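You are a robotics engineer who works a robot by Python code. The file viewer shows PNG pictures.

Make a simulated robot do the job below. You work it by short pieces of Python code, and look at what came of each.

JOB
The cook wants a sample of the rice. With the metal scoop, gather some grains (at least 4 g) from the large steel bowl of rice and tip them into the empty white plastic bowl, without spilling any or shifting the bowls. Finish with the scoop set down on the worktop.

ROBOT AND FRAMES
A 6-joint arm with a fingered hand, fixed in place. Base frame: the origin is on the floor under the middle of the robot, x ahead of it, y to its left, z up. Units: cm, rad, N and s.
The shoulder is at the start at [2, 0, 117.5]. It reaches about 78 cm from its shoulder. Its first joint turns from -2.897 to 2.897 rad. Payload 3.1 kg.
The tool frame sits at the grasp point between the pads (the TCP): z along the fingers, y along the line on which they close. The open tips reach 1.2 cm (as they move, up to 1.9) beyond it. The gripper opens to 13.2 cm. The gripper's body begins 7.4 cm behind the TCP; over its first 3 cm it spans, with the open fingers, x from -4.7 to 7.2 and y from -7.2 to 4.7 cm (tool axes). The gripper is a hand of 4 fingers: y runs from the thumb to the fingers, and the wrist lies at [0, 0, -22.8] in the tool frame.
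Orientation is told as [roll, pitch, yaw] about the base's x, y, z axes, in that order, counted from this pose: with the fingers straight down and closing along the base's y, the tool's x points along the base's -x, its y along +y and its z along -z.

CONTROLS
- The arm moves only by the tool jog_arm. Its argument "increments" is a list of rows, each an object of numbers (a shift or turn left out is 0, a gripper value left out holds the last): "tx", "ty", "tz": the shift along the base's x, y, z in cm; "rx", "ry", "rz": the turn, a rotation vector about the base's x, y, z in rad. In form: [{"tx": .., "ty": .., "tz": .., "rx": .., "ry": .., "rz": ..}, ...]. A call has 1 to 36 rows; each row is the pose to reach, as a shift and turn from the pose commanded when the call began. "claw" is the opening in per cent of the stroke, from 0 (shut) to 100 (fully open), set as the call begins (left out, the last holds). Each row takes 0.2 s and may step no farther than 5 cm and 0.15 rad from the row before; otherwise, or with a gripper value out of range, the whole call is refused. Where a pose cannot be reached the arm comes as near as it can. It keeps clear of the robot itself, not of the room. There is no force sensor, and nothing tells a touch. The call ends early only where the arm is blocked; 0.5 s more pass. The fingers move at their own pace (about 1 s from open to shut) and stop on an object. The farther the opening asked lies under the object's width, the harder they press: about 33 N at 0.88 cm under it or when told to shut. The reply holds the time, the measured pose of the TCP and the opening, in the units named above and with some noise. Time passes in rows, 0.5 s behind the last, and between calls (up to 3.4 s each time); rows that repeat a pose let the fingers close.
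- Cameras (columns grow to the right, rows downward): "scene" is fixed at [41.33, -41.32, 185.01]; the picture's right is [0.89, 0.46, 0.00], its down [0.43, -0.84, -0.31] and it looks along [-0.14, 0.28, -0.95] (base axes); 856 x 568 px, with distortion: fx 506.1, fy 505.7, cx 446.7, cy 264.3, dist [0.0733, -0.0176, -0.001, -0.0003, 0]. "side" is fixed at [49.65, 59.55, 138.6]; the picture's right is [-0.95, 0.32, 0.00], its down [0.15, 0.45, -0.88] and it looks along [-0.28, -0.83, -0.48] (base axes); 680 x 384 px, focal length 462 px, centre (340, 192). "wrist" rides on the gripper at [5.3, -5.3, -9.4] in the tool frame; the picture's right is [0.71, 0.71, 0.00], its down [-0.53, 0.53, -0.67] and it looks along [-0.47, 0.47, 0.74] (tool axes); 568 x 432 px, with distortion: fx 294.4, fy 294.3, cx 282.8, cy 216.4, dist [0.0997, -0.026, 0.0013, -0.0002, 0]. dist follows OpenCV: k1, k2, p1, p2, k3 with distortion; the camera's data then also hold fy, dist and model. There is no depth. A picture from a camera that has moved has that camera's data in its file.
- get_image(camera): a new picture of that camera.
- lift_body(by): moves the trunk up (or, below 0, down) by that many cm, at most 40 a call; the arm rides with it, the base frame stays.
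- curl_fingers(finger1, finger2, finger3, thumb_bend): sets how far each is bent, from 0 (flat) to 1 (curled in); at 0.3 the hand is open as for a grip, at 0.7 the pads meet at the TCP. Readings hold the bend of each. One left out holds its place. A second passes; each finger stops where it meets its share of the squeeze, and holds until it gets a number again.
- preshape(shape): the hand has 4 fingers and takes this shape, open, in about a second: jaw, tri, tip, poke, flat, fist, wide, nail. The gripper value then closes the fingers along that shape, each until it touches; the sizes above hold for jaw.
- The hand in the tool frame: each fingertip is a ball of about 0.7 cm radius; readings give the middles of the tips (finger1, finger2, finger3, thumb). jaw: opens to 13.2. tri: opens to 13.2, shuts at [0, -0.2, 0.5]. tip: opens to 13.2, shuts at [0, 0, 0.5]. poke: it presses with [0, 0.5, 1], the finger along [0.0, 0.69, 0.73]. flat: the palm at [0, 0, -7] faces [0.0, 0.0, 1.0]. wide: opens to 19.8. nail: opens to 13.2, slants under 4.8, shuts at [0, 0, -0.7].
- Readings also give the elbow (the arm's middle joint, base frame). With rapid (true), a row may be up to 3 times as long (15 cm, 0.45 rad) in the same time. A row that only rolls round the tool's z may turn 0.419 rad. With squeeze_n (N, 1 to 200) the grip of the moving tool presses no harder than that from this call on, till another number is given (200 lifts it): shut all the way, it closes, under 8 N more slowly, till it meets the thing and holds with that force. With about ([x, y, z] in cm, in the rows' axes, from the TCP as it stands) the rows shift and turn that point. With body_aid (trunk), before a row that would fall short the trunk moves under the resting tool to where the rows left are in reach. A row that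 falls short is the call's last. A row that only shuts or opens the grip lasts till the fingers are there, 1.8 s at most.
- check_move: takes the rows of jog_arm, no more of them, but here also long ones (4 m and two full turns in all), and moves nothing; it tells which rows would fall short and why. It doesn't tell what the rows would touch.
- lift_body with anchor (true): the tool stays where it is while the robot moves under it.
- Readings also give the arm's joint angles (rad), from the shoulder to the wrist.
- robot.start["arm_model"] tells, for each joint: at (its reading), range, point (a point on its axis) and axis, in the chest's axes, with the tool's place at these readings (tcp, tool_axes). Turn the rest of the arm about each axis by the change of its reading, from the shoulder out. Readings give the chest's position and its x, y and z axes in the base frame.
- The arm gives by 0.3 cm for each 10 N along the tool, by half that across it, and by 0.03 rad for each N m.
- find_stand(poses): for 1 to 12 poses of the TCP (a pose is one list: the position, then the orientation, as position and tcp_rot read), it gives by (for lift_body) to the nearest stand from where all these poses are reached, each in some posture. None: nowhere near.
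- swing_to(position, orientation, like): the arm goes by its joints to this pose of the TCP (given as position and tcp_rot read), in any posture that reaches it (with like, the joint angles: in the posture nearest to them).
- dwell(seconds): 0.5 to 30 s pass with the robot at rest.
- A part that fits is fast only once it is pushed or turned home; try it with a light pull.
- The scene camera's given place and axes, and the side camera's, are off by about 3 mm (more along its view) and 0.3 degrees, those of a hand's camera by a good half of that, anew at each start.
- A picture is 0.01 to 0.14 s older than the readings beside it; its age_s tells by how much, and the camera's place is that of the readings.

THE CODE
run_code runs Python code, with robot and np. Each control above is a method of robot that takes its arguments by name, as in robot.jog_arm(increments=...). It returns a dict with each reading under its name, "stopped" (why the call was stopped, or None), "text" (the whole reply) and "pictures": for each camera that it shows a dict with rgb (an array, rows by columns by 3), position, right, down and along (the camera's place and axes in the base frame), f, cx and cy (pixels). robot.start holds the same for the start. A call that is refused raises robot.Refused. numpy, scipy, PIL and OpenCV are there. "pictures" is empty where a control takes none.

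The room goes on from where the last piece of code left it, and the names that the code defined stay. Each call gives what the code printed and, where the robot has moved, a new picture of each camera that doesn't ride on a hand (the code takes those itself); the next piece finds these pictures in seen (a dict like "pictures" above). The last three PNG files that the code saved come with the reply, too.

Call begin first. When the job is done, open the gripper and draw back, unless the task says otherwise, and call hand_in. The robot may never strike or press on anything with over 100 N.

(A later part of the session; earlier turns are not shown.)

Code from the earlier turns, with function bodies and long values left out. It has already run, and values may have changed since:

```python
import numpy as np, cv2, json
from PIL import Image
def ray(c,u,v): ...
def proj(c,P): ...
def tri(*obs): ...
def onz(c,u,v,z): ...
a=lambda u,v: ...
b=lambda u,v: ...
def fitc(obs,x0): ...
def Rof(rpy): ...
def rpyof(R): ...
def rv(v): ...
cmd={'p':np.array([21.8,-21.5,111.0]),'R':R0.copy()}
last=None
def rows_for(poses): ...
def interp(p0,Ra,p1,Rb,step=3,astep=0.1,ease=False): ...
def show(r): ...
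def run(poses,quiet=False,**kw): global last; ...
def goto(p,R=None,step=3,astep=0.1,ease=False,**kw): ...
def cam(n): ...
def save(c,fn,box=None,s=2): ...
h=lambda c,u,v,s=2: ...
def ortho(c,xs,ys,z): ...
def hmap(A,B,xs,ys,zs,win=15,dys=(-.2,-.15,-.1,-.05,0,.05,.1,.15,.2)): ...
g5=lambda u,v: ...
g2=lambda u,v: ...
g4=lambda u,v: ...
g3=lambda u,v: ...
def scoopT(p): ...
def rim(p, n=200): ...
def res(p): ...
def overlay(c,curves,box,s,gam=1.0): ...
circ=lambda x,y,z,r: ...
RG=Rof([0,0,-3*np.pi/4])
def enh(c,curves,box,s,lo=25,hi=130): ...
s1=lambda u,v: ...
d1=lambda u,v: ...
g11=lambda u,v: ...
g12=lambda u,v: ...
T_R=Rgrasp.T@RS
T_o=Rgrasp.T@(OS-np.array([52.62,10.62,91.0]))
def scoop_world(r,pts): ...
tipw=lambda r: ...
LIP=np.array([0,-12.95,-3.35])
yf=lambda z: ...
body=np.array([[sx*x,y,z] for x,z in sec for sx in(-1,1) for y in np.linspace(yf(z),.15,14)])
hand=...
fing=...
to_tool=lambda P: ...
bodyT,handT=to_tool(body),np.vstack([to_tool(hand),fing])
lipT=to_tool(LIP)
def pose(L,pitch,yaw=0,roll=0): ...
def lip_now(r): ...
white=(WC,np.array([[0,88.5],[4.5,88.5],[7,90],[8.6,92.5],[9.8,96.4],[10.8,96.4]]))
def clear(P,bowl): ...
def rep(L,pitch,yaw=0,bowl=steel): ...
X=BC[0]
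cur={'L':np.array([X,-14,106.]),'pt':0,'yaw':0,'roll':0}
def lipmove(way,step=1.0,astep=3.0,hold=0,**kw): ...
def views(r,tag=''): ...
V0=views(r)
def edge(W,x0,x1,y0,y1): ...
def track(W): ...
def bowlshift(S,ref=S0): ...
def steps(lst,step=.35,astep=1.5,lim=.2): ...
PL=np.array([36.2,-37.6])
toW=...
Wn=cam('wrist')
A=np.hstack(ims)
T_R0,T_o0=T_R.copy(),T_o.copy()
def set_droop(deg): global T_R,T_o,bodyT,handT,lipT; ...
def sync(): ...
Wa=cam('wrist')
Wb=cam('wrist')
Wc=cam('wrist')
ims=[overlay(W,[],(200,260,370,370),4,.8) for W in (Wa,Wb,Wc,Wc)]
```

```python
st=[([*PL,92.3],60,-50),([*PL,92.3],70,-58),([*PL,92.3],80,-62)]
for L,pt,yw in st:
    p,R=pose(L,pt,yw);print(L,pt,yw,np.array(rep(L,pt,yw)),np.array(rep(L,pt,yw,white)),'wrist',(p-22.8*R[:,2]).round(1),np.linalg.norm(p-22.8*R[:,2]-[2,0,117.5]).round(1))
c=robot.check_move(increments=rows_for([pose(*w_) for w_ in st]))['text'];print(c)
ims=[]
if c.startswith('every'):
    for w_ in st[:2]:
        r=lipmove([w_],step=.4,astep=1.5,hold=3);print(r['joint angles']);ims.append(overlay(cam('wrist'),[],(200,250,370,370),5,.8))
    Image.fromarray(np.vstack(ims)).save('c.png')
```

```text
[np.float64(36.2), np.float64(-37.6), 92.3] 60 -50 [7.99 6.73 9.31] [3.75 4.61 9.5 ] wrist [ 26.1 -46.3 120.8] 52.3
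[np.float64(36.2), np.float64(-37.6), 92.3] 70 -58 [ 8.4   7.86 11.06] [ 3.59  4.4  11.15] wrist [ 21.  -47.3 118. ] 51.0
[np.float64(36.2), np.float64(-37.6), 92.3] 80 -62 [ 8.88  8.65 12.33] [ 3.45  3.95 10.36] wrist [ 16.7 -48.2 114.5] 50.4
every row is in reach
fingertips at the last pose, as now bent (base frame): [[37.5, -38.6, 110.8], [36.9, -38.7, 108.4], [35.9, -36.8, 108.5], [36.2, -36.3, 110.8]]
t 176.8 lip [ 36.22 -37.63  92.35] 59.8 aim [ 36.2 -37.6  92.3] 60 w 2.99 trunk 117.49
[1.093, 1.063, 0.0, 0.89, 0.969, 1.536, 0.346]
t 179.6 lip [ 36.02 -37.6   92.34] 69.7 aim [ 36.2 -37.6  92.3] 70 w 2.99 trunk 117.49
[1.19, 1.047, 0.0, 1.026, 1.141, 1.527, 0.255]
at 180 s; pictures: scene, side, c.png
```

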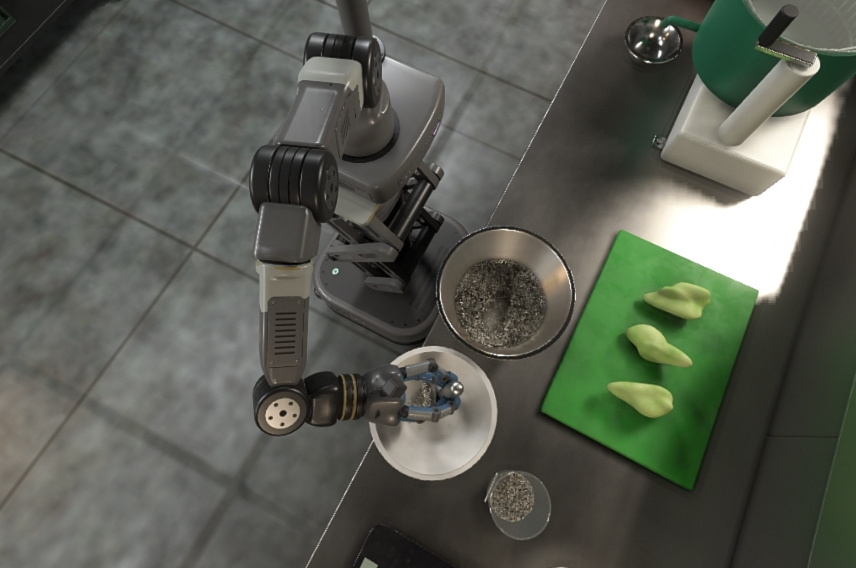

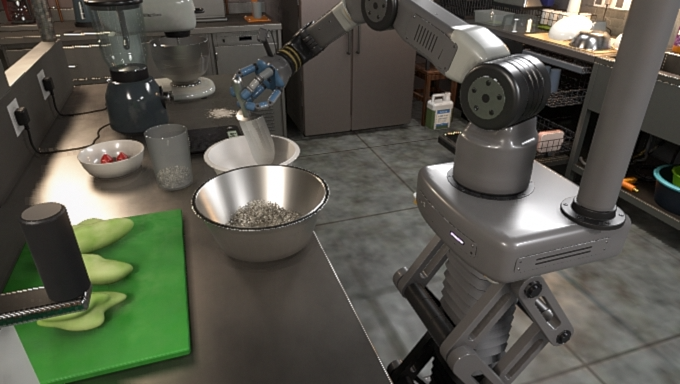

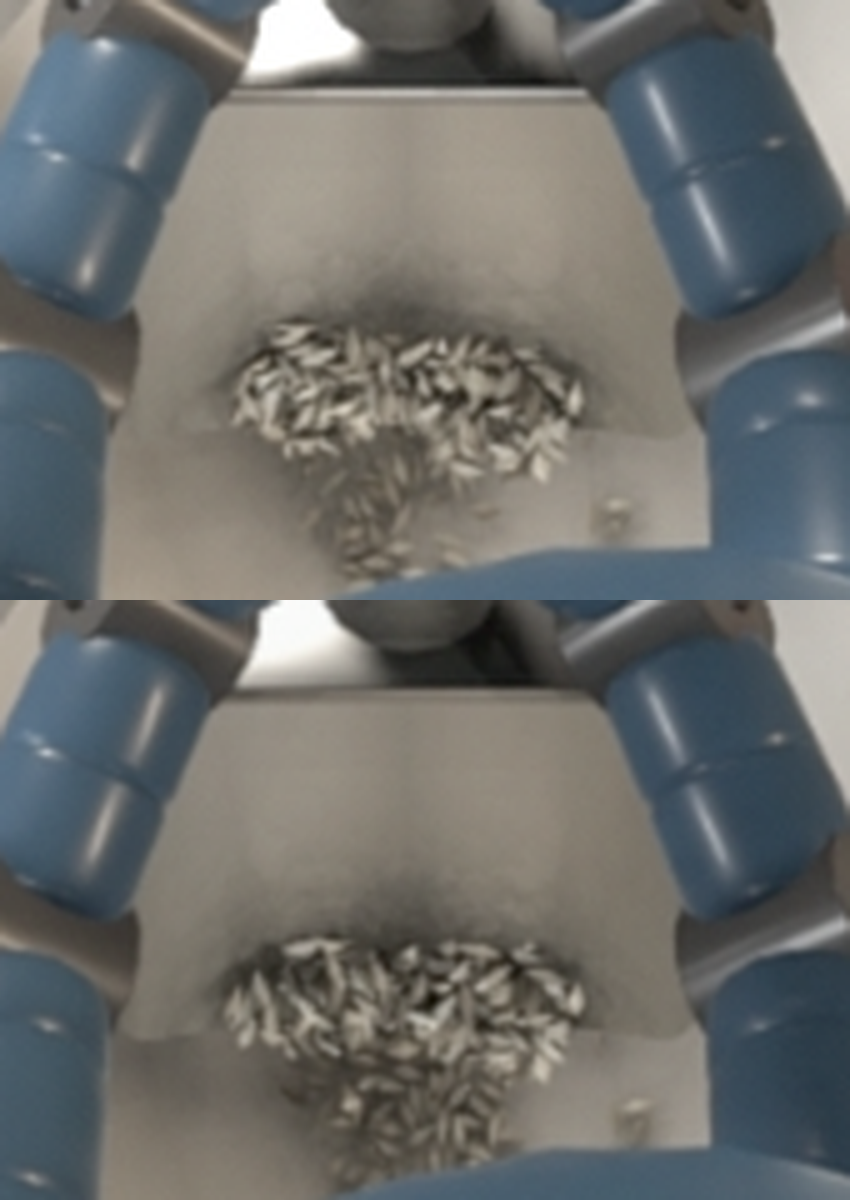

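```python
st=[([*PL,92.0],82,-60),([*PL,92.0],95,-60)]
for L,pt,yw in st:
    p,R=pose(L,pt,yw);print(L,pt,yw,np.array(rep(L,pt,yw)),np.array(rep(L,pt,yw,white)),'wrist',(p-22.8*R[:,2]).round(1),np.linalg.norm(p-22.8*R[:,2]-[2,0,117.5]).round(1))
c=robot.check_move(increments=rows_for([pose(*w_) for w_ in st]))['text'];print(c)
ims=[]
if c.startswith('every'):
    for w_ in st[:2]:
        r=lipmove([w_],step=.4,astep=1.5,hold=3);print(r['joint angles']);ims.append(overlay(cam('wrist'),[],(200,250,370,370),5,.8))
    Image.fromarray(np.vstack(ims)).save('c.png')
save(cam('scene'),'b.png',(360,340,510,490),6)
```

```text
[np.float64(36.2), np.float64(-37.6), 92.0] 82 -60 [ 9.13  8.84 12.41] [3.17 3.76 9.83] wrist [ 16.4 -49.2 113.4] 51.4
[np.float64(36.2), np.float64(-37.6), 92.0] 95 -60 [ 9.98  9.88 13.94] [2.82 2.86 8.07] wrist [ 12.7 -51.3 107.7] 53.4
every row is in reach
fingertips at the last pose, as now bent (base frame): [[33.4, -40.9, 110.1], [33.3, -40.8, 107.6], [32.2, -38.9, 107.7], [32.0, -38.7, 110.0]]
t 182.8 lip [ 36.04 -37.62  92.05] 82.0 aim [ 36.2 -37.6  92. ] 82 w 2.99 trunk 117.49
[1.288, 1.168, 0.0, 0.967, 1.285, 1.676, 0.18]
t 186.8 lip [ 36.02 -37.64  91.98] 85.2 aim [ 36.2 -37.6  92. ] 95 w 2.99 trunk 117.49
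[1.365, 1.386, 0.0, 0.74, 1.436, 1.862, 0.216]
at 187 s; pictures: scene, side, c.png, b.png
```

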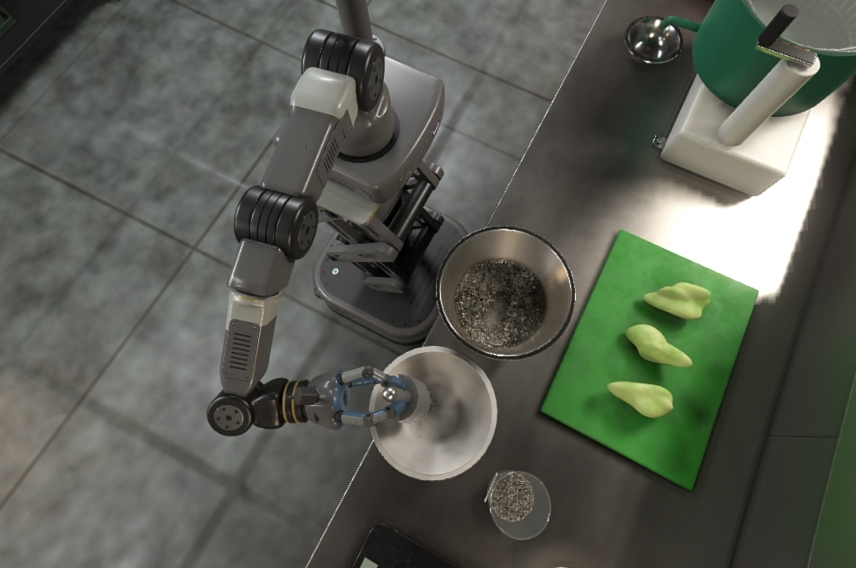

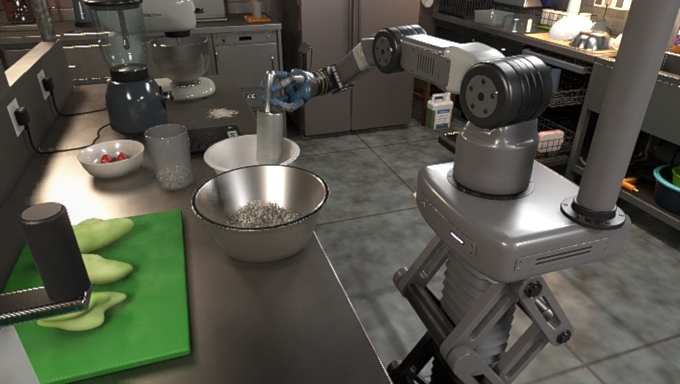

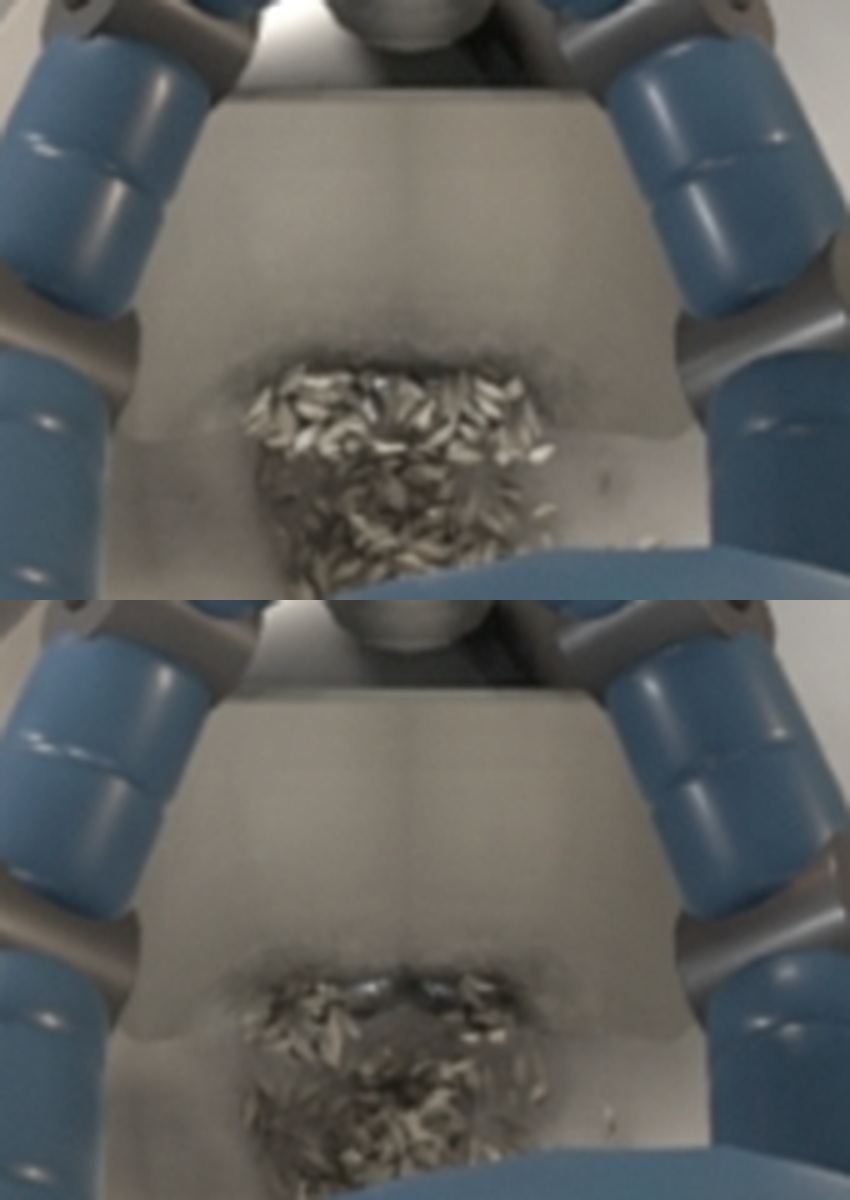

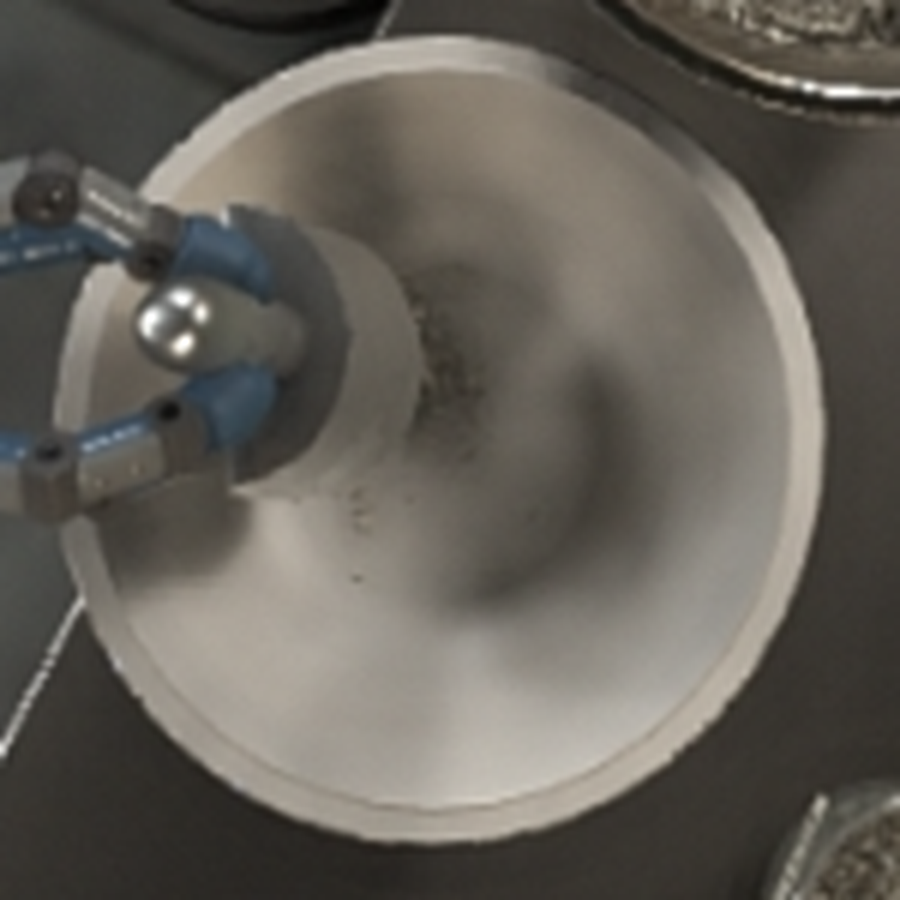

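```python
PL2=np.array([38.2,-38.3])
st=[([*PL2,92.0],95,-78),([*PL2,92.0],110,-82)]
for L,pt,yw in st:
    p,R=pose(L,pt,yw);print(L,pt,yw,np.array(rep(L,pt,yw)),np.array(rep(L,pt,yw,white)),'wrist',(p-22.8*R[:,2]).round(1),np.linalg.norm(p-22.8*R[:,2]-[2,0,117.5]).round(1))
c=robot.check_move(increments=rows_for([pose(*w_) for w_ in st]))['text'];print(c)
ims=[]
def shake(n=4,amp=.7):
    d=cmd['R']@T_R[:,2];p,R=cmd['p'].copy(),cmd['R'].copy()
    run([(p+d*amp*s,R) for s in [1,-1]*n]+[(p,R)]*2,quiet=True)
if c.startswith('every'):
    r=lipmove(st,step=.4,astep=2,hold=2);print(r['joint angles'],r['elbow']);ims.append(overlay(cam('wrist'),[],(200,250,370,370),5,.8))
    shake();ims.append(overlay(cam('wrist'),[],(200,250,370,370),5,.8))
    Image.fromarray(np.vstack(ims)).save('c.png')
save(cam('scene'),'b.png',(360,340,510,490),6)
```

```text
[np.float64(38.2), np.float64(-38.3), 92.0] 95 -78 [ 9.13  8.95 12.71] [3.32 4.6  8.1 ] wrist [ 11.6 -44.1 107.7] 46.2
[np.float64(38.2), np.float64(-38.3), 92.0] 110 -82 [ 9.46  9.32 12.81] [3.1  3.38 5.38] wrist [  8.2 -42.7 100.1] 46.5
every row is in reach
fingertips at the last pose, as now bent (base frame): [[29.8, -41.0, 108.4], [30.4, -40.7, 106.0], [30.1, -38.5, 106.1], [29.4, -38.4, 108.3]]
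t 191.1 lip [ 38.07 -38.26  92.1 ] 70.1 aim [ 38.2 -38.3  92. ] 110 w 2.98 trunk 117.5
[1.429, 1.272, 0.0, 1.372, 1.717, 1.838, -0.267] [5.84, -26.84, 122.38]
at 194 s; pictures: scene, side, c.png, b.png
```

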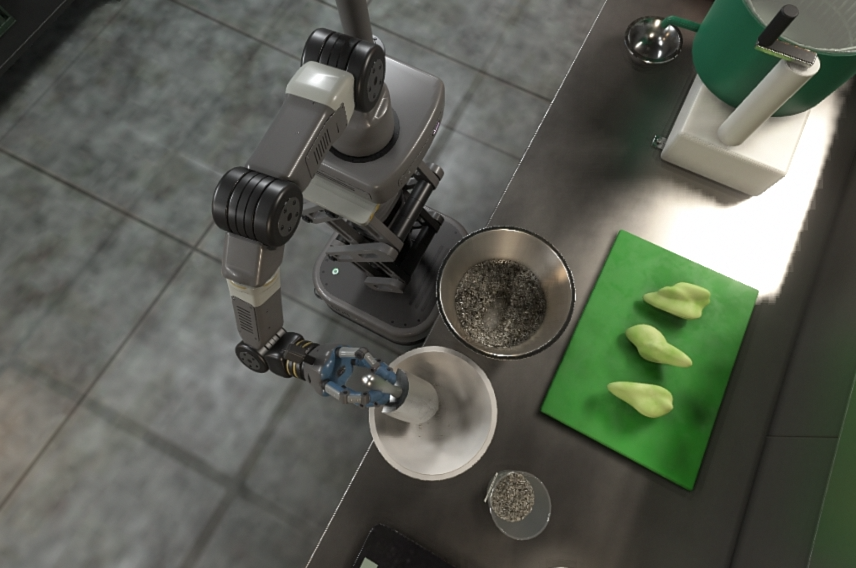

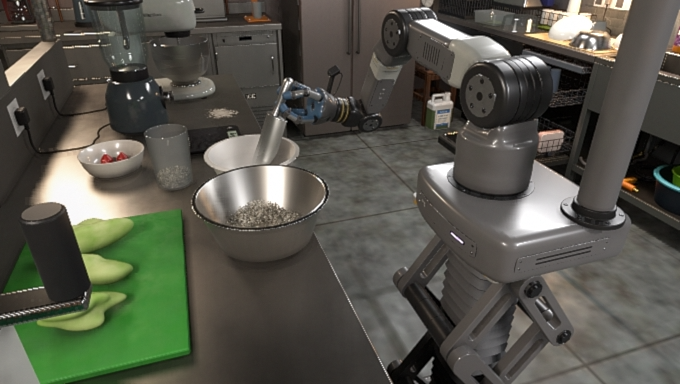

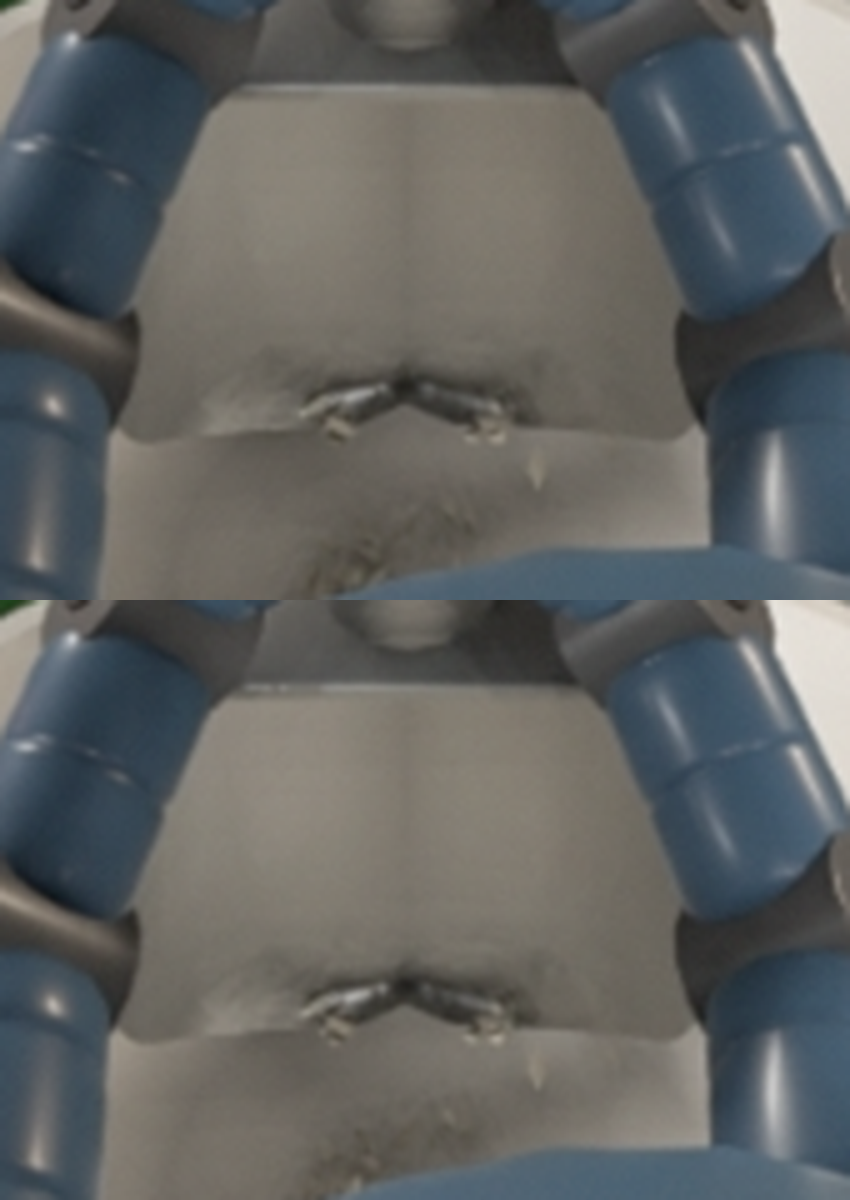

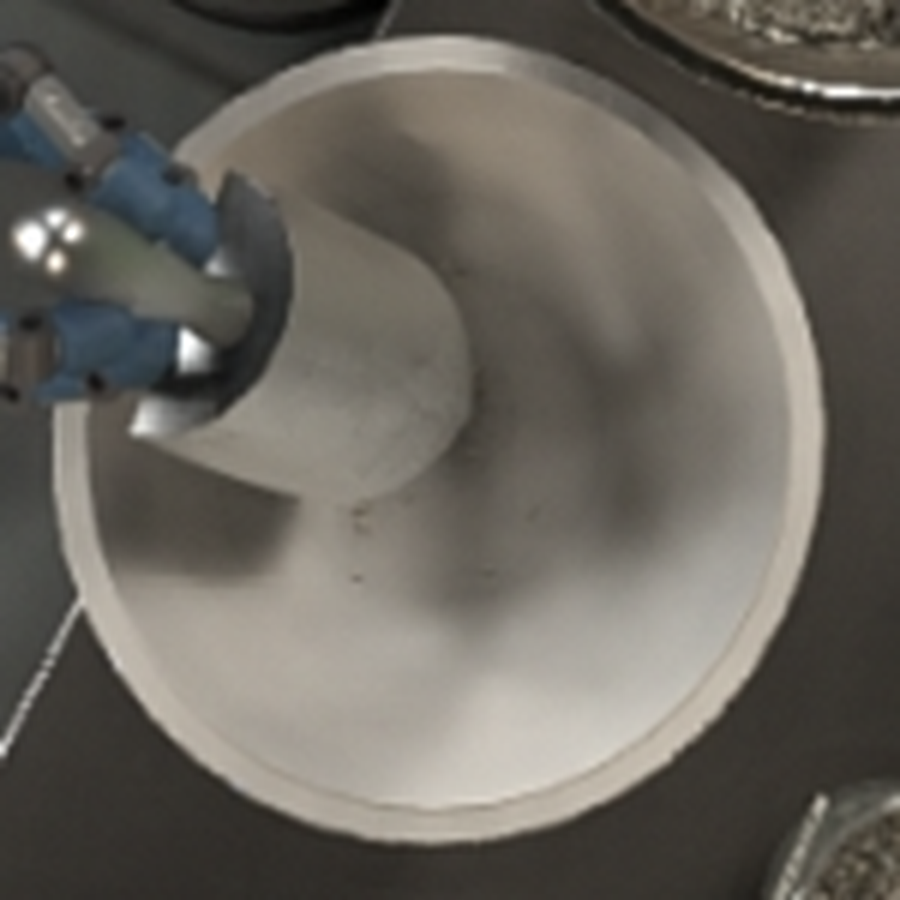

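```python
lipmove([([*PL2,92.5],90,-75),([*PL,93],60,-50),([*PL,95],32,-40),([*PL,99],12,-35),([*PL,106],-15,-15)],step=.9,astep=3.5)
Wa=cam('wrist')
lipmove([([X,-20,106],-15,0),([X,-1,106],-10,0)],step=1.5,astep=3)
Wb=cam('wrist')
ims=[overlay(W,[],(190,40,380,370),2.6,.8) for W in (V0[0],Wa,Wb)]
A=np.hstack(ims)
for y in (63.5,271.3,346): A[int((y-40+.5)*2.6),::3]=(255,0,0)
Image.fromarray(A).save('a.png')
S=cam('scene');print(bowlshift(S));save(S,'b.png',(360,220,590,490),4.5)
```

```text
t 202.7 lip [ 36.13 -37.53 105.93] -14.7 aim [ 36.2 -37.6 106. ] -15 w 2.99 trunk 117.57
t 208.9 lip [ 39.79  -0.94 106.  ] -10.0 aim [ 39.7  -1.  106. ] -10 w 2.92 trunk 117.5
[(0.0, 0.0), (0.0, 0.0)]
at 209 s; pictures: scene, side, a.png, b.png
```

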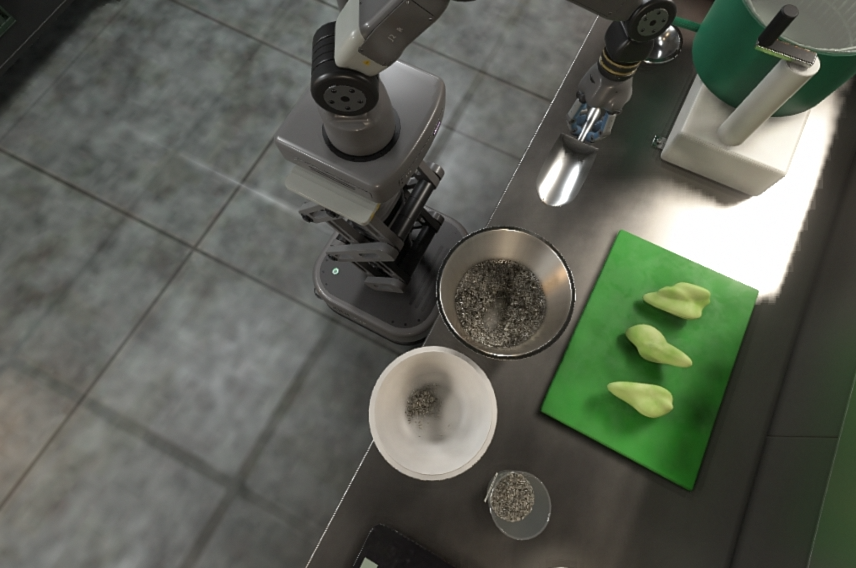

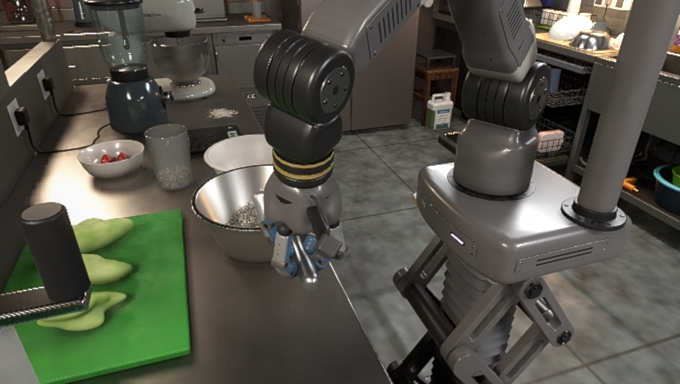

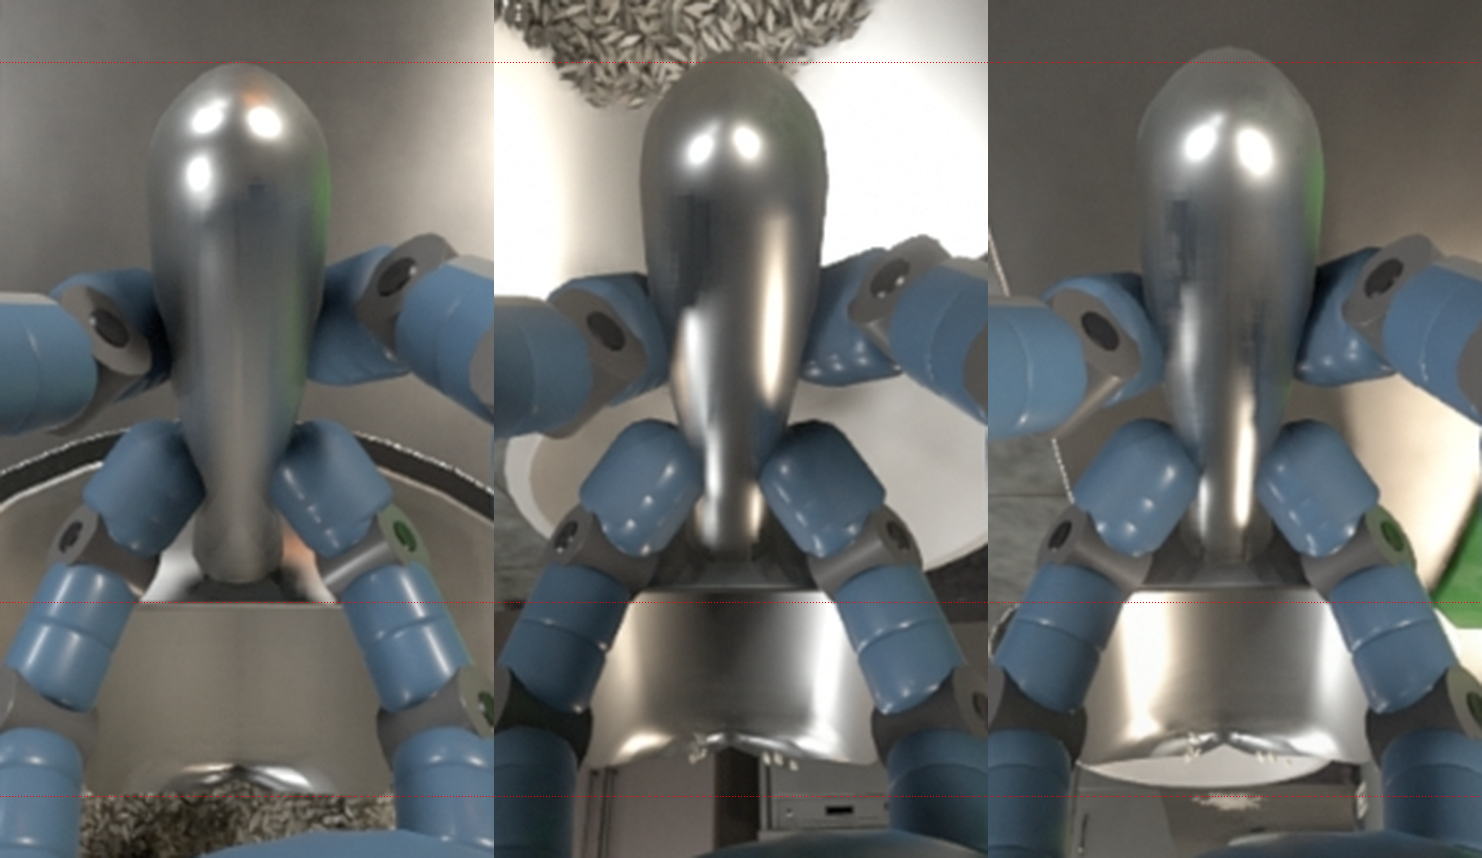

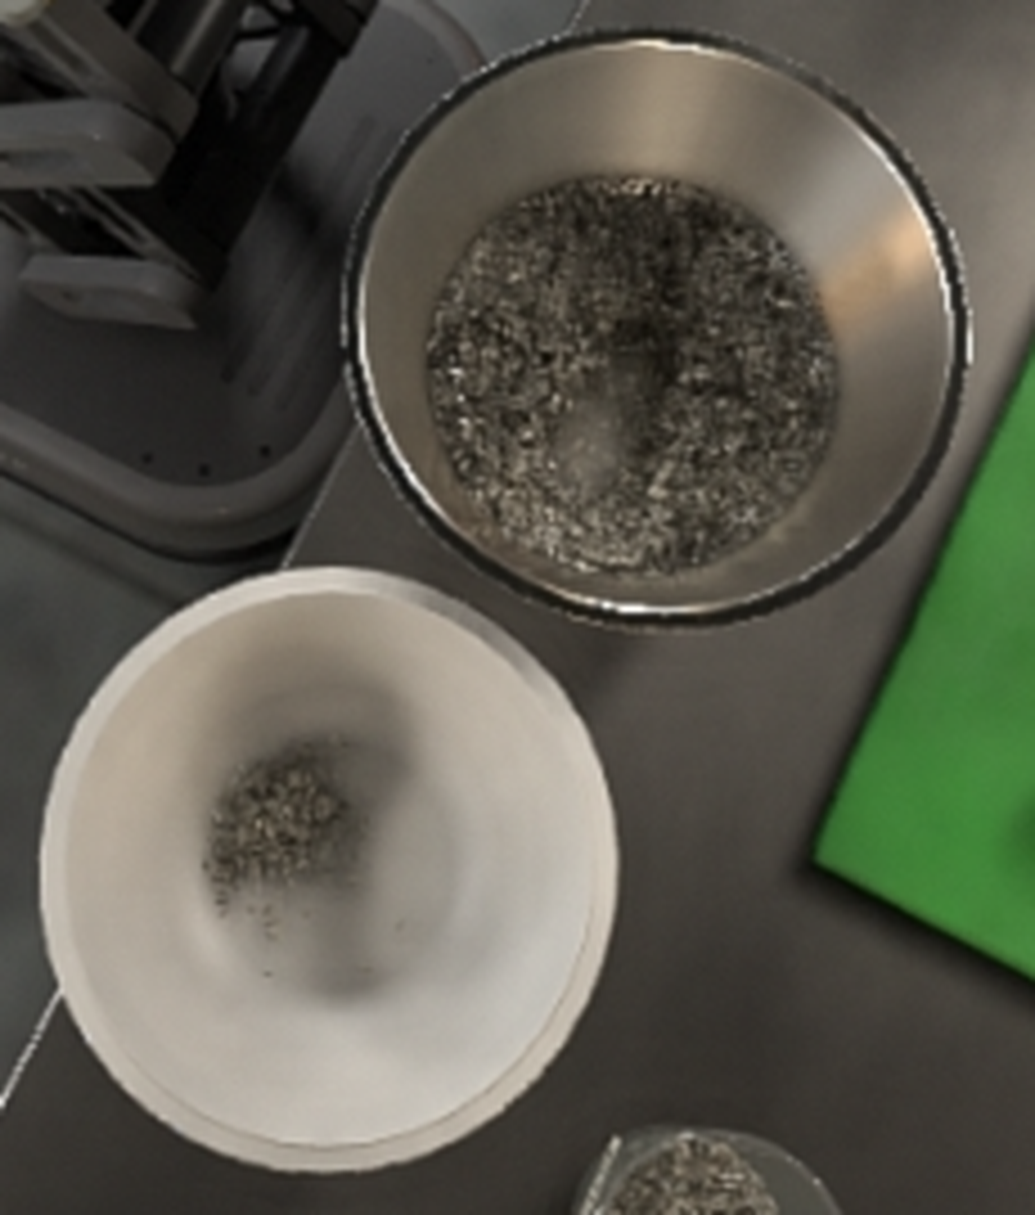

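```python
set_droop(3.4);sync();print(cur)
lipmove([([40.5,0,99],-3,0,5),([40.5,0,90],-.5,0,9)],step=1.2,astep=2)
ims=[]
for z in (88.6,88.3,88.05):
    r=lipmove([([40.5,0,z],-.5,0,9)],step=.4,hold=1);W=cam('wrist');ims.append(overlay(W,[],(190,40,380,370),2.6,.8))
A=np.hstack(ims)
for y in (63.5,271.3,346): A[int((y-40+.5)*2.6),::3]=(255,0,0)
Image.fromarray(A).save('a.png');show(r)
```

```text
{'L': array([ 39.7       ,  -1.00175518, 105.68069698]), 'pt': -9.000000000000002, 'yaw': 0, 'roll': 0}
t 212.2 lip [40.44 -0.1  89.92] -0.4 aim [40.5  0.  90. ] -0.5 w 2.92 trunk 117.5
t 213.8 lip [40.48  0.12 88.57] -0.4 aim [40.5  0.  88.6] -0.5 w 2.92 trunk 117.5
t 214.7 lip [40.51  0.14 88.35] -0.5 aim [40.5  0.  88.3] -0.5 w 2.92 trunk 117.5
t 215.6 lip [40.46  0.02 88.17] -0.8 aim [40.5   0.   88.05] -0.5 w 2.92 trunk 117.5
t 215.6 pos [41.12, 17.12, 90.85] rot [-0.061, -0.163, -2.35] w 2.92 stop None q [-0.412, 0.983, 0.0, 1.363, -0.003, 0.967, 1.197]
at 216 s; pictures: scene, side, a.png
```

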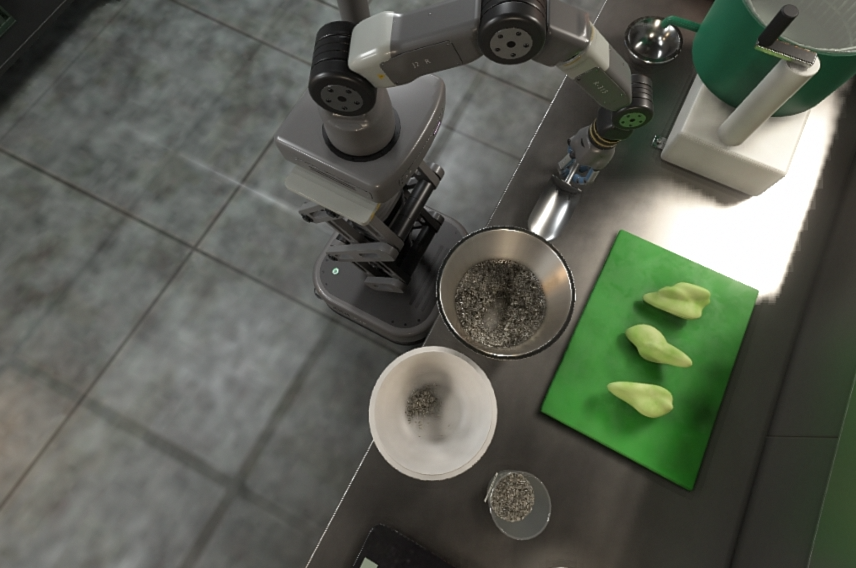

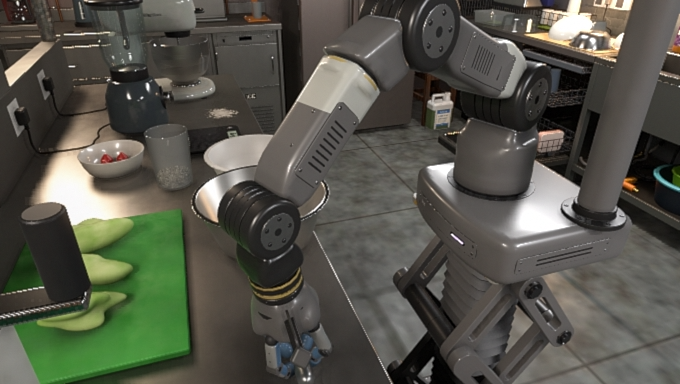

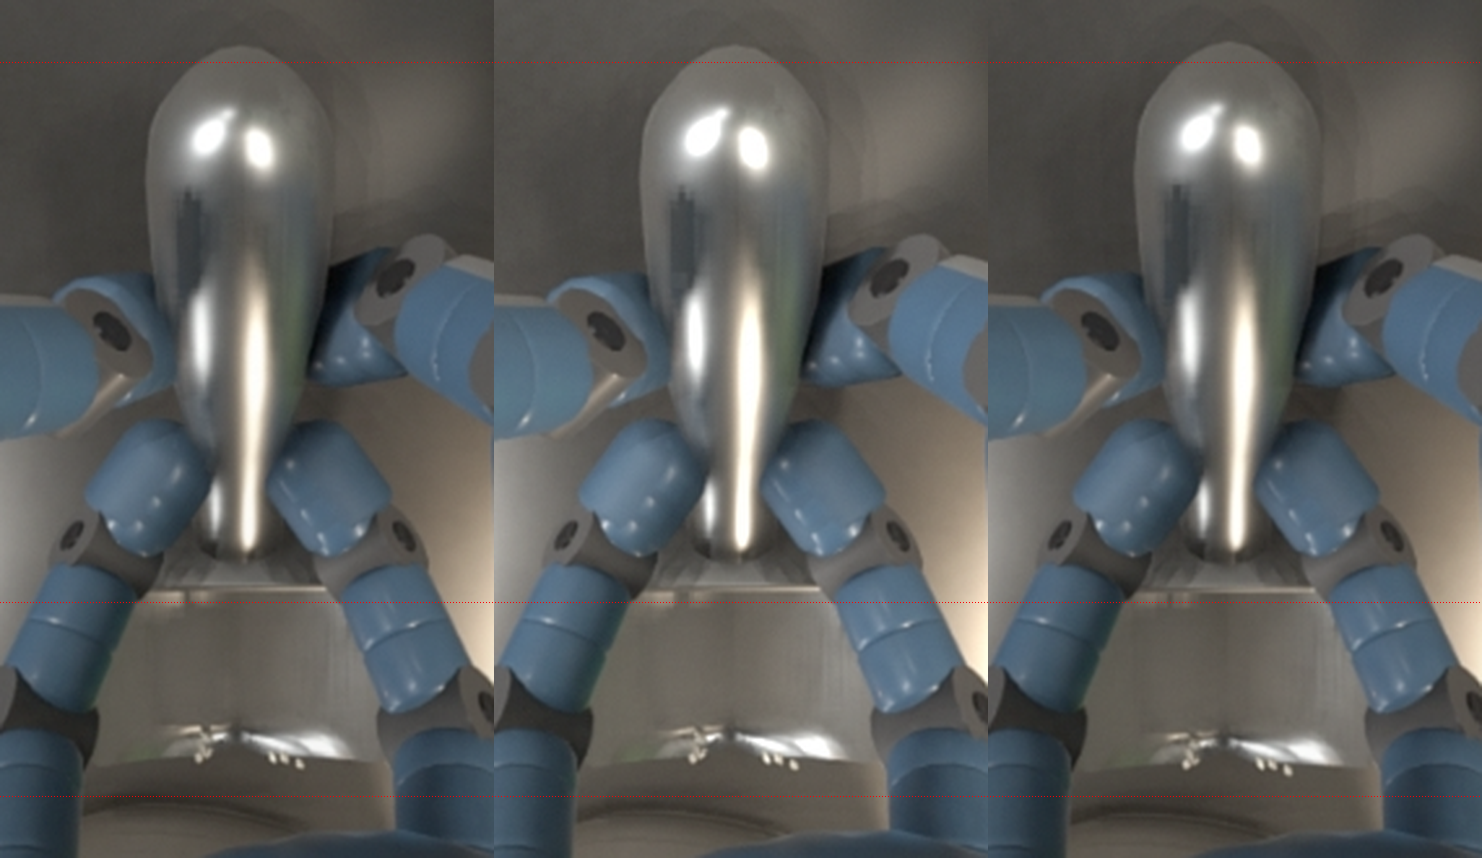

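```python
lipmove([([40.5,0,87.95],-.5,0,9)],step=.4,hold=1)
run([(cmd['p'],cmd['R'])]*4,claw=26,quiet=True)
run([(cmd['p'],cmd['R'])]*4,claw=44)
Wa=cam('wrist');save(Wa,'a.png',(100,0,468,380),3)
Grel=cmd['p'].copy();Rrel=cmd['R'].copy()
goto(cmd['p']-cmd['R'][:,2]*5,step=1)
goto([41,16,101],RG,claw=100,quiet=True);run([(cmd['p'],cmd['R'])]*3)
W13=cam('wrist');save(W13,'b.png',(200,0,370,280),4)
```

```text
t 216.4 lip [40.46 -0.01 88.16] -0.8 aim [40.5   0.   87.95] -0.5 w 2.92 trunk 117.5
t 219.8 pos [41.11, 17.15, 90.63] rot [-0.063, -0.16, -2.347] w 5.89 stop None q [-0.412, 0.986, 0.0, 1.361, -0.002, 0.965, 1.196]
  err [-0.01  0.06 -0.09] [-0.001  0.     0.   ]
t 221.3 pos [41.83, 17.46, 95.69] rot [-0.063, -0.158, -2.347] w 5.89 stop None q [-0.412, 0.902, 0.0, 1.318, 0.0, 1.091, 1.196]
  err [-0.07  0.03  0.04] [ 0.    -0.001  0.   ]
t 222.7 pos [40.98, 15.95, 101.07] rot [-0.001, -0.005, -2.352] w 13.2 stop None q [-0.387, 0.621, 0.0, 1.614, 0.0, 0.909, 1.171]
  err [-0.02 -0.05  0.07] [-0.003  0.004  0.004]
at 223 s; pictures: scene, side, a.png, b.png
```

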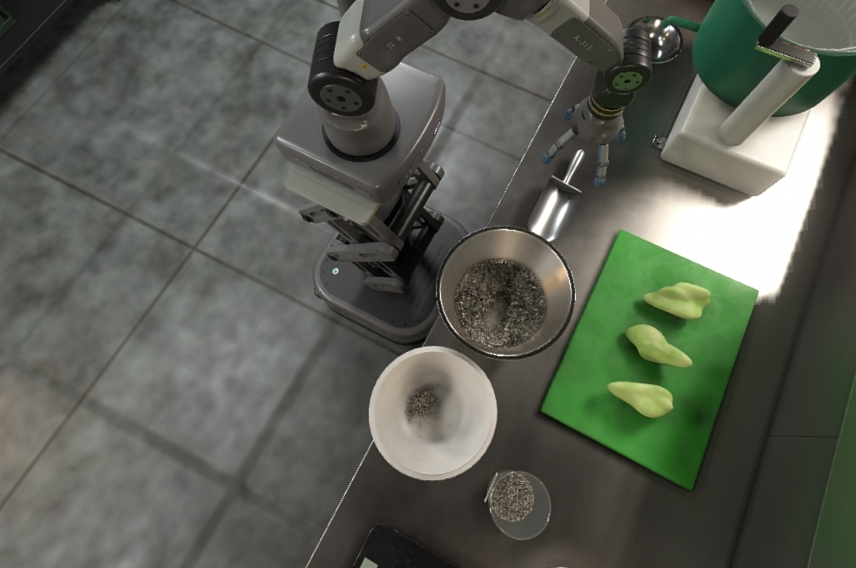

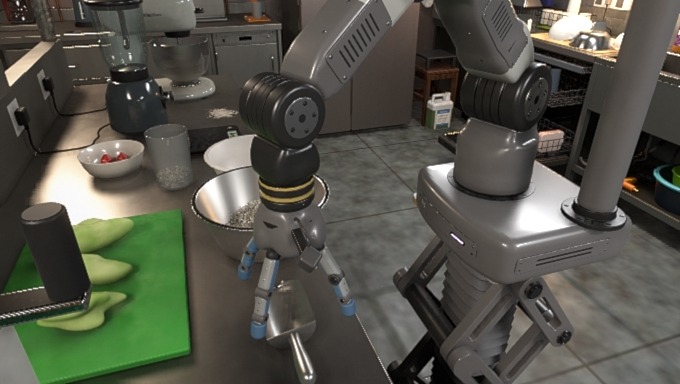

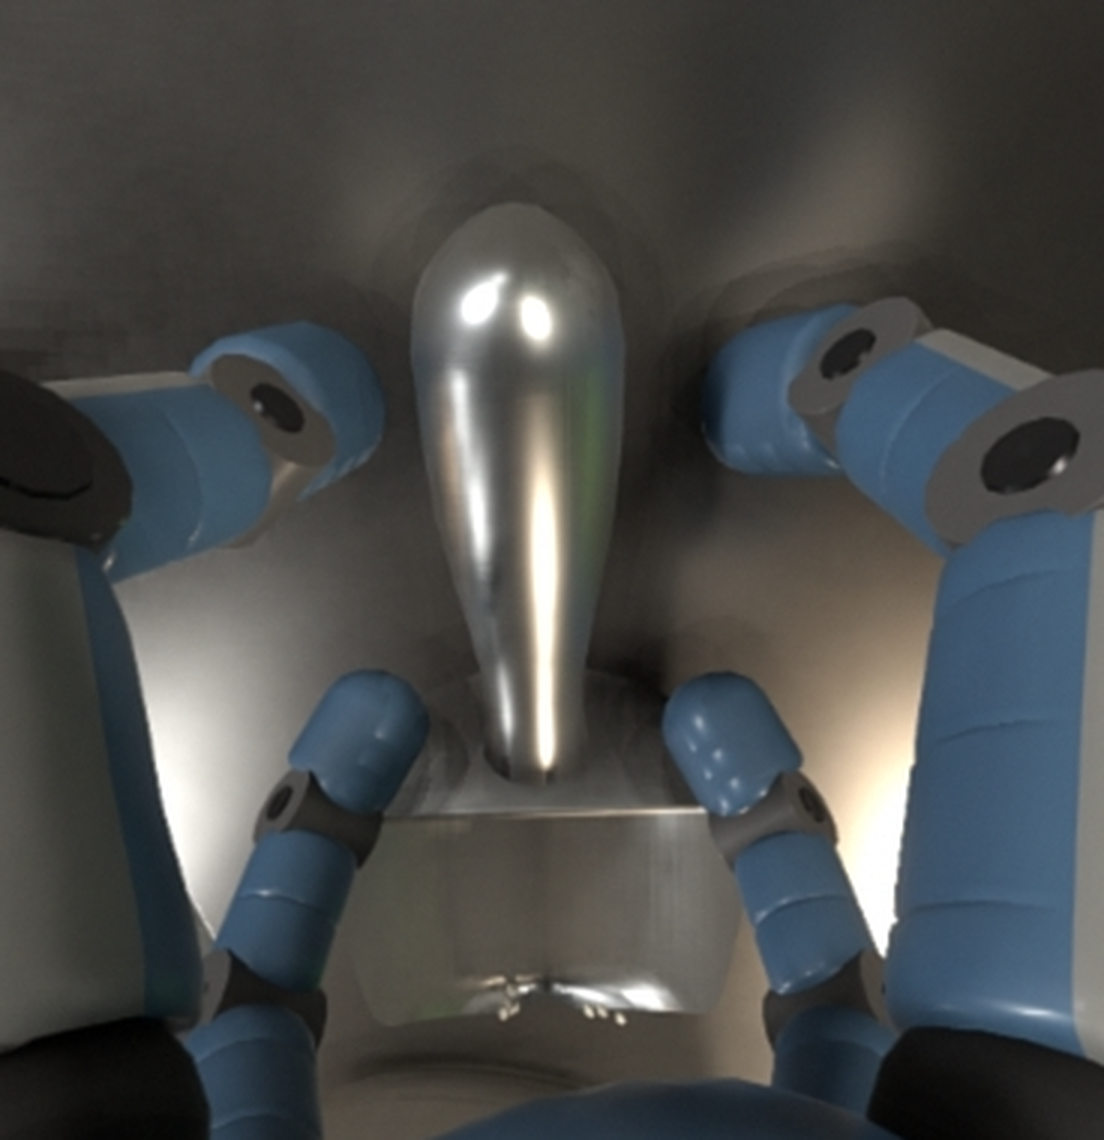

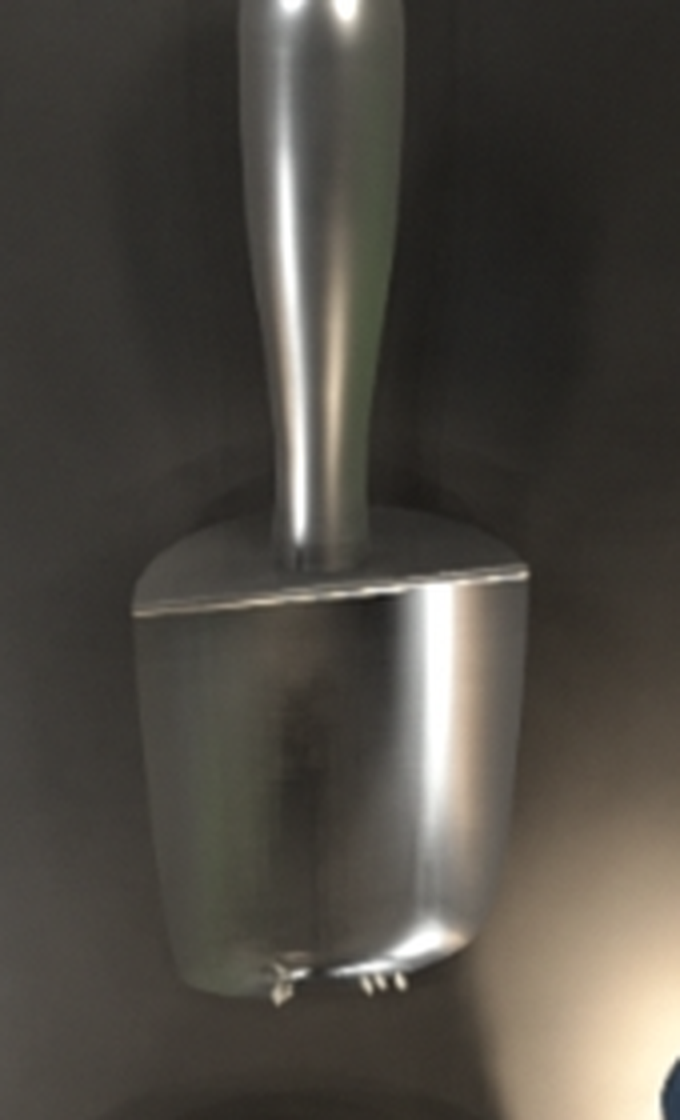

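```python
goto([40,10,107],RG,quiet=True)
Rw=rv([0,0,-.5])@rv([0.25,0,0])@RG
pl=[(np.array([39,-20,107.]),RG),(np.array([38.5,-33,105.]),Rw),(np.array([38.3,-34,101.]),Rw)]
print(robot.check_move(increments=rows_for(pl))['text'])
for p,R in pl: goto(p,R,quiet=True)
run([(cmd['p'],cmd['R'])]*2)
W14=cam('wrist');save(W14,'a.png')
uv=proj(W14,[36,-38.5,88.6])[0].astype(int);print(uv,W14['position']);save(W14,'b.png',(uv[0]-80,uv[1]-70,uv[0]+80,uv[1]+70),8)
```

```text
every row is in reach
fingertips at the last pose, as now bent (base frame): [[45.3, -32.0, 101.7], [40.5, -40.8, 99.2], [31.4, -35.8, 99.2], [36.2, -27.0, 101.8]]
t 230.4 pos [38.3, -34.15, 101.08] rot [-0.178, 0.174, -2.871] w 13.2 stop None q [0.86, 0.997, 0.0, 0.934, 0.241, 1.307, 0.351]
  err [ 0.   -0.15  0.08] [-0.001  0.002  0.001]
[283 193] [ 40.8  -29.66 111.93]
at 230 s; pictures: scene, side, a.png, b.png
```

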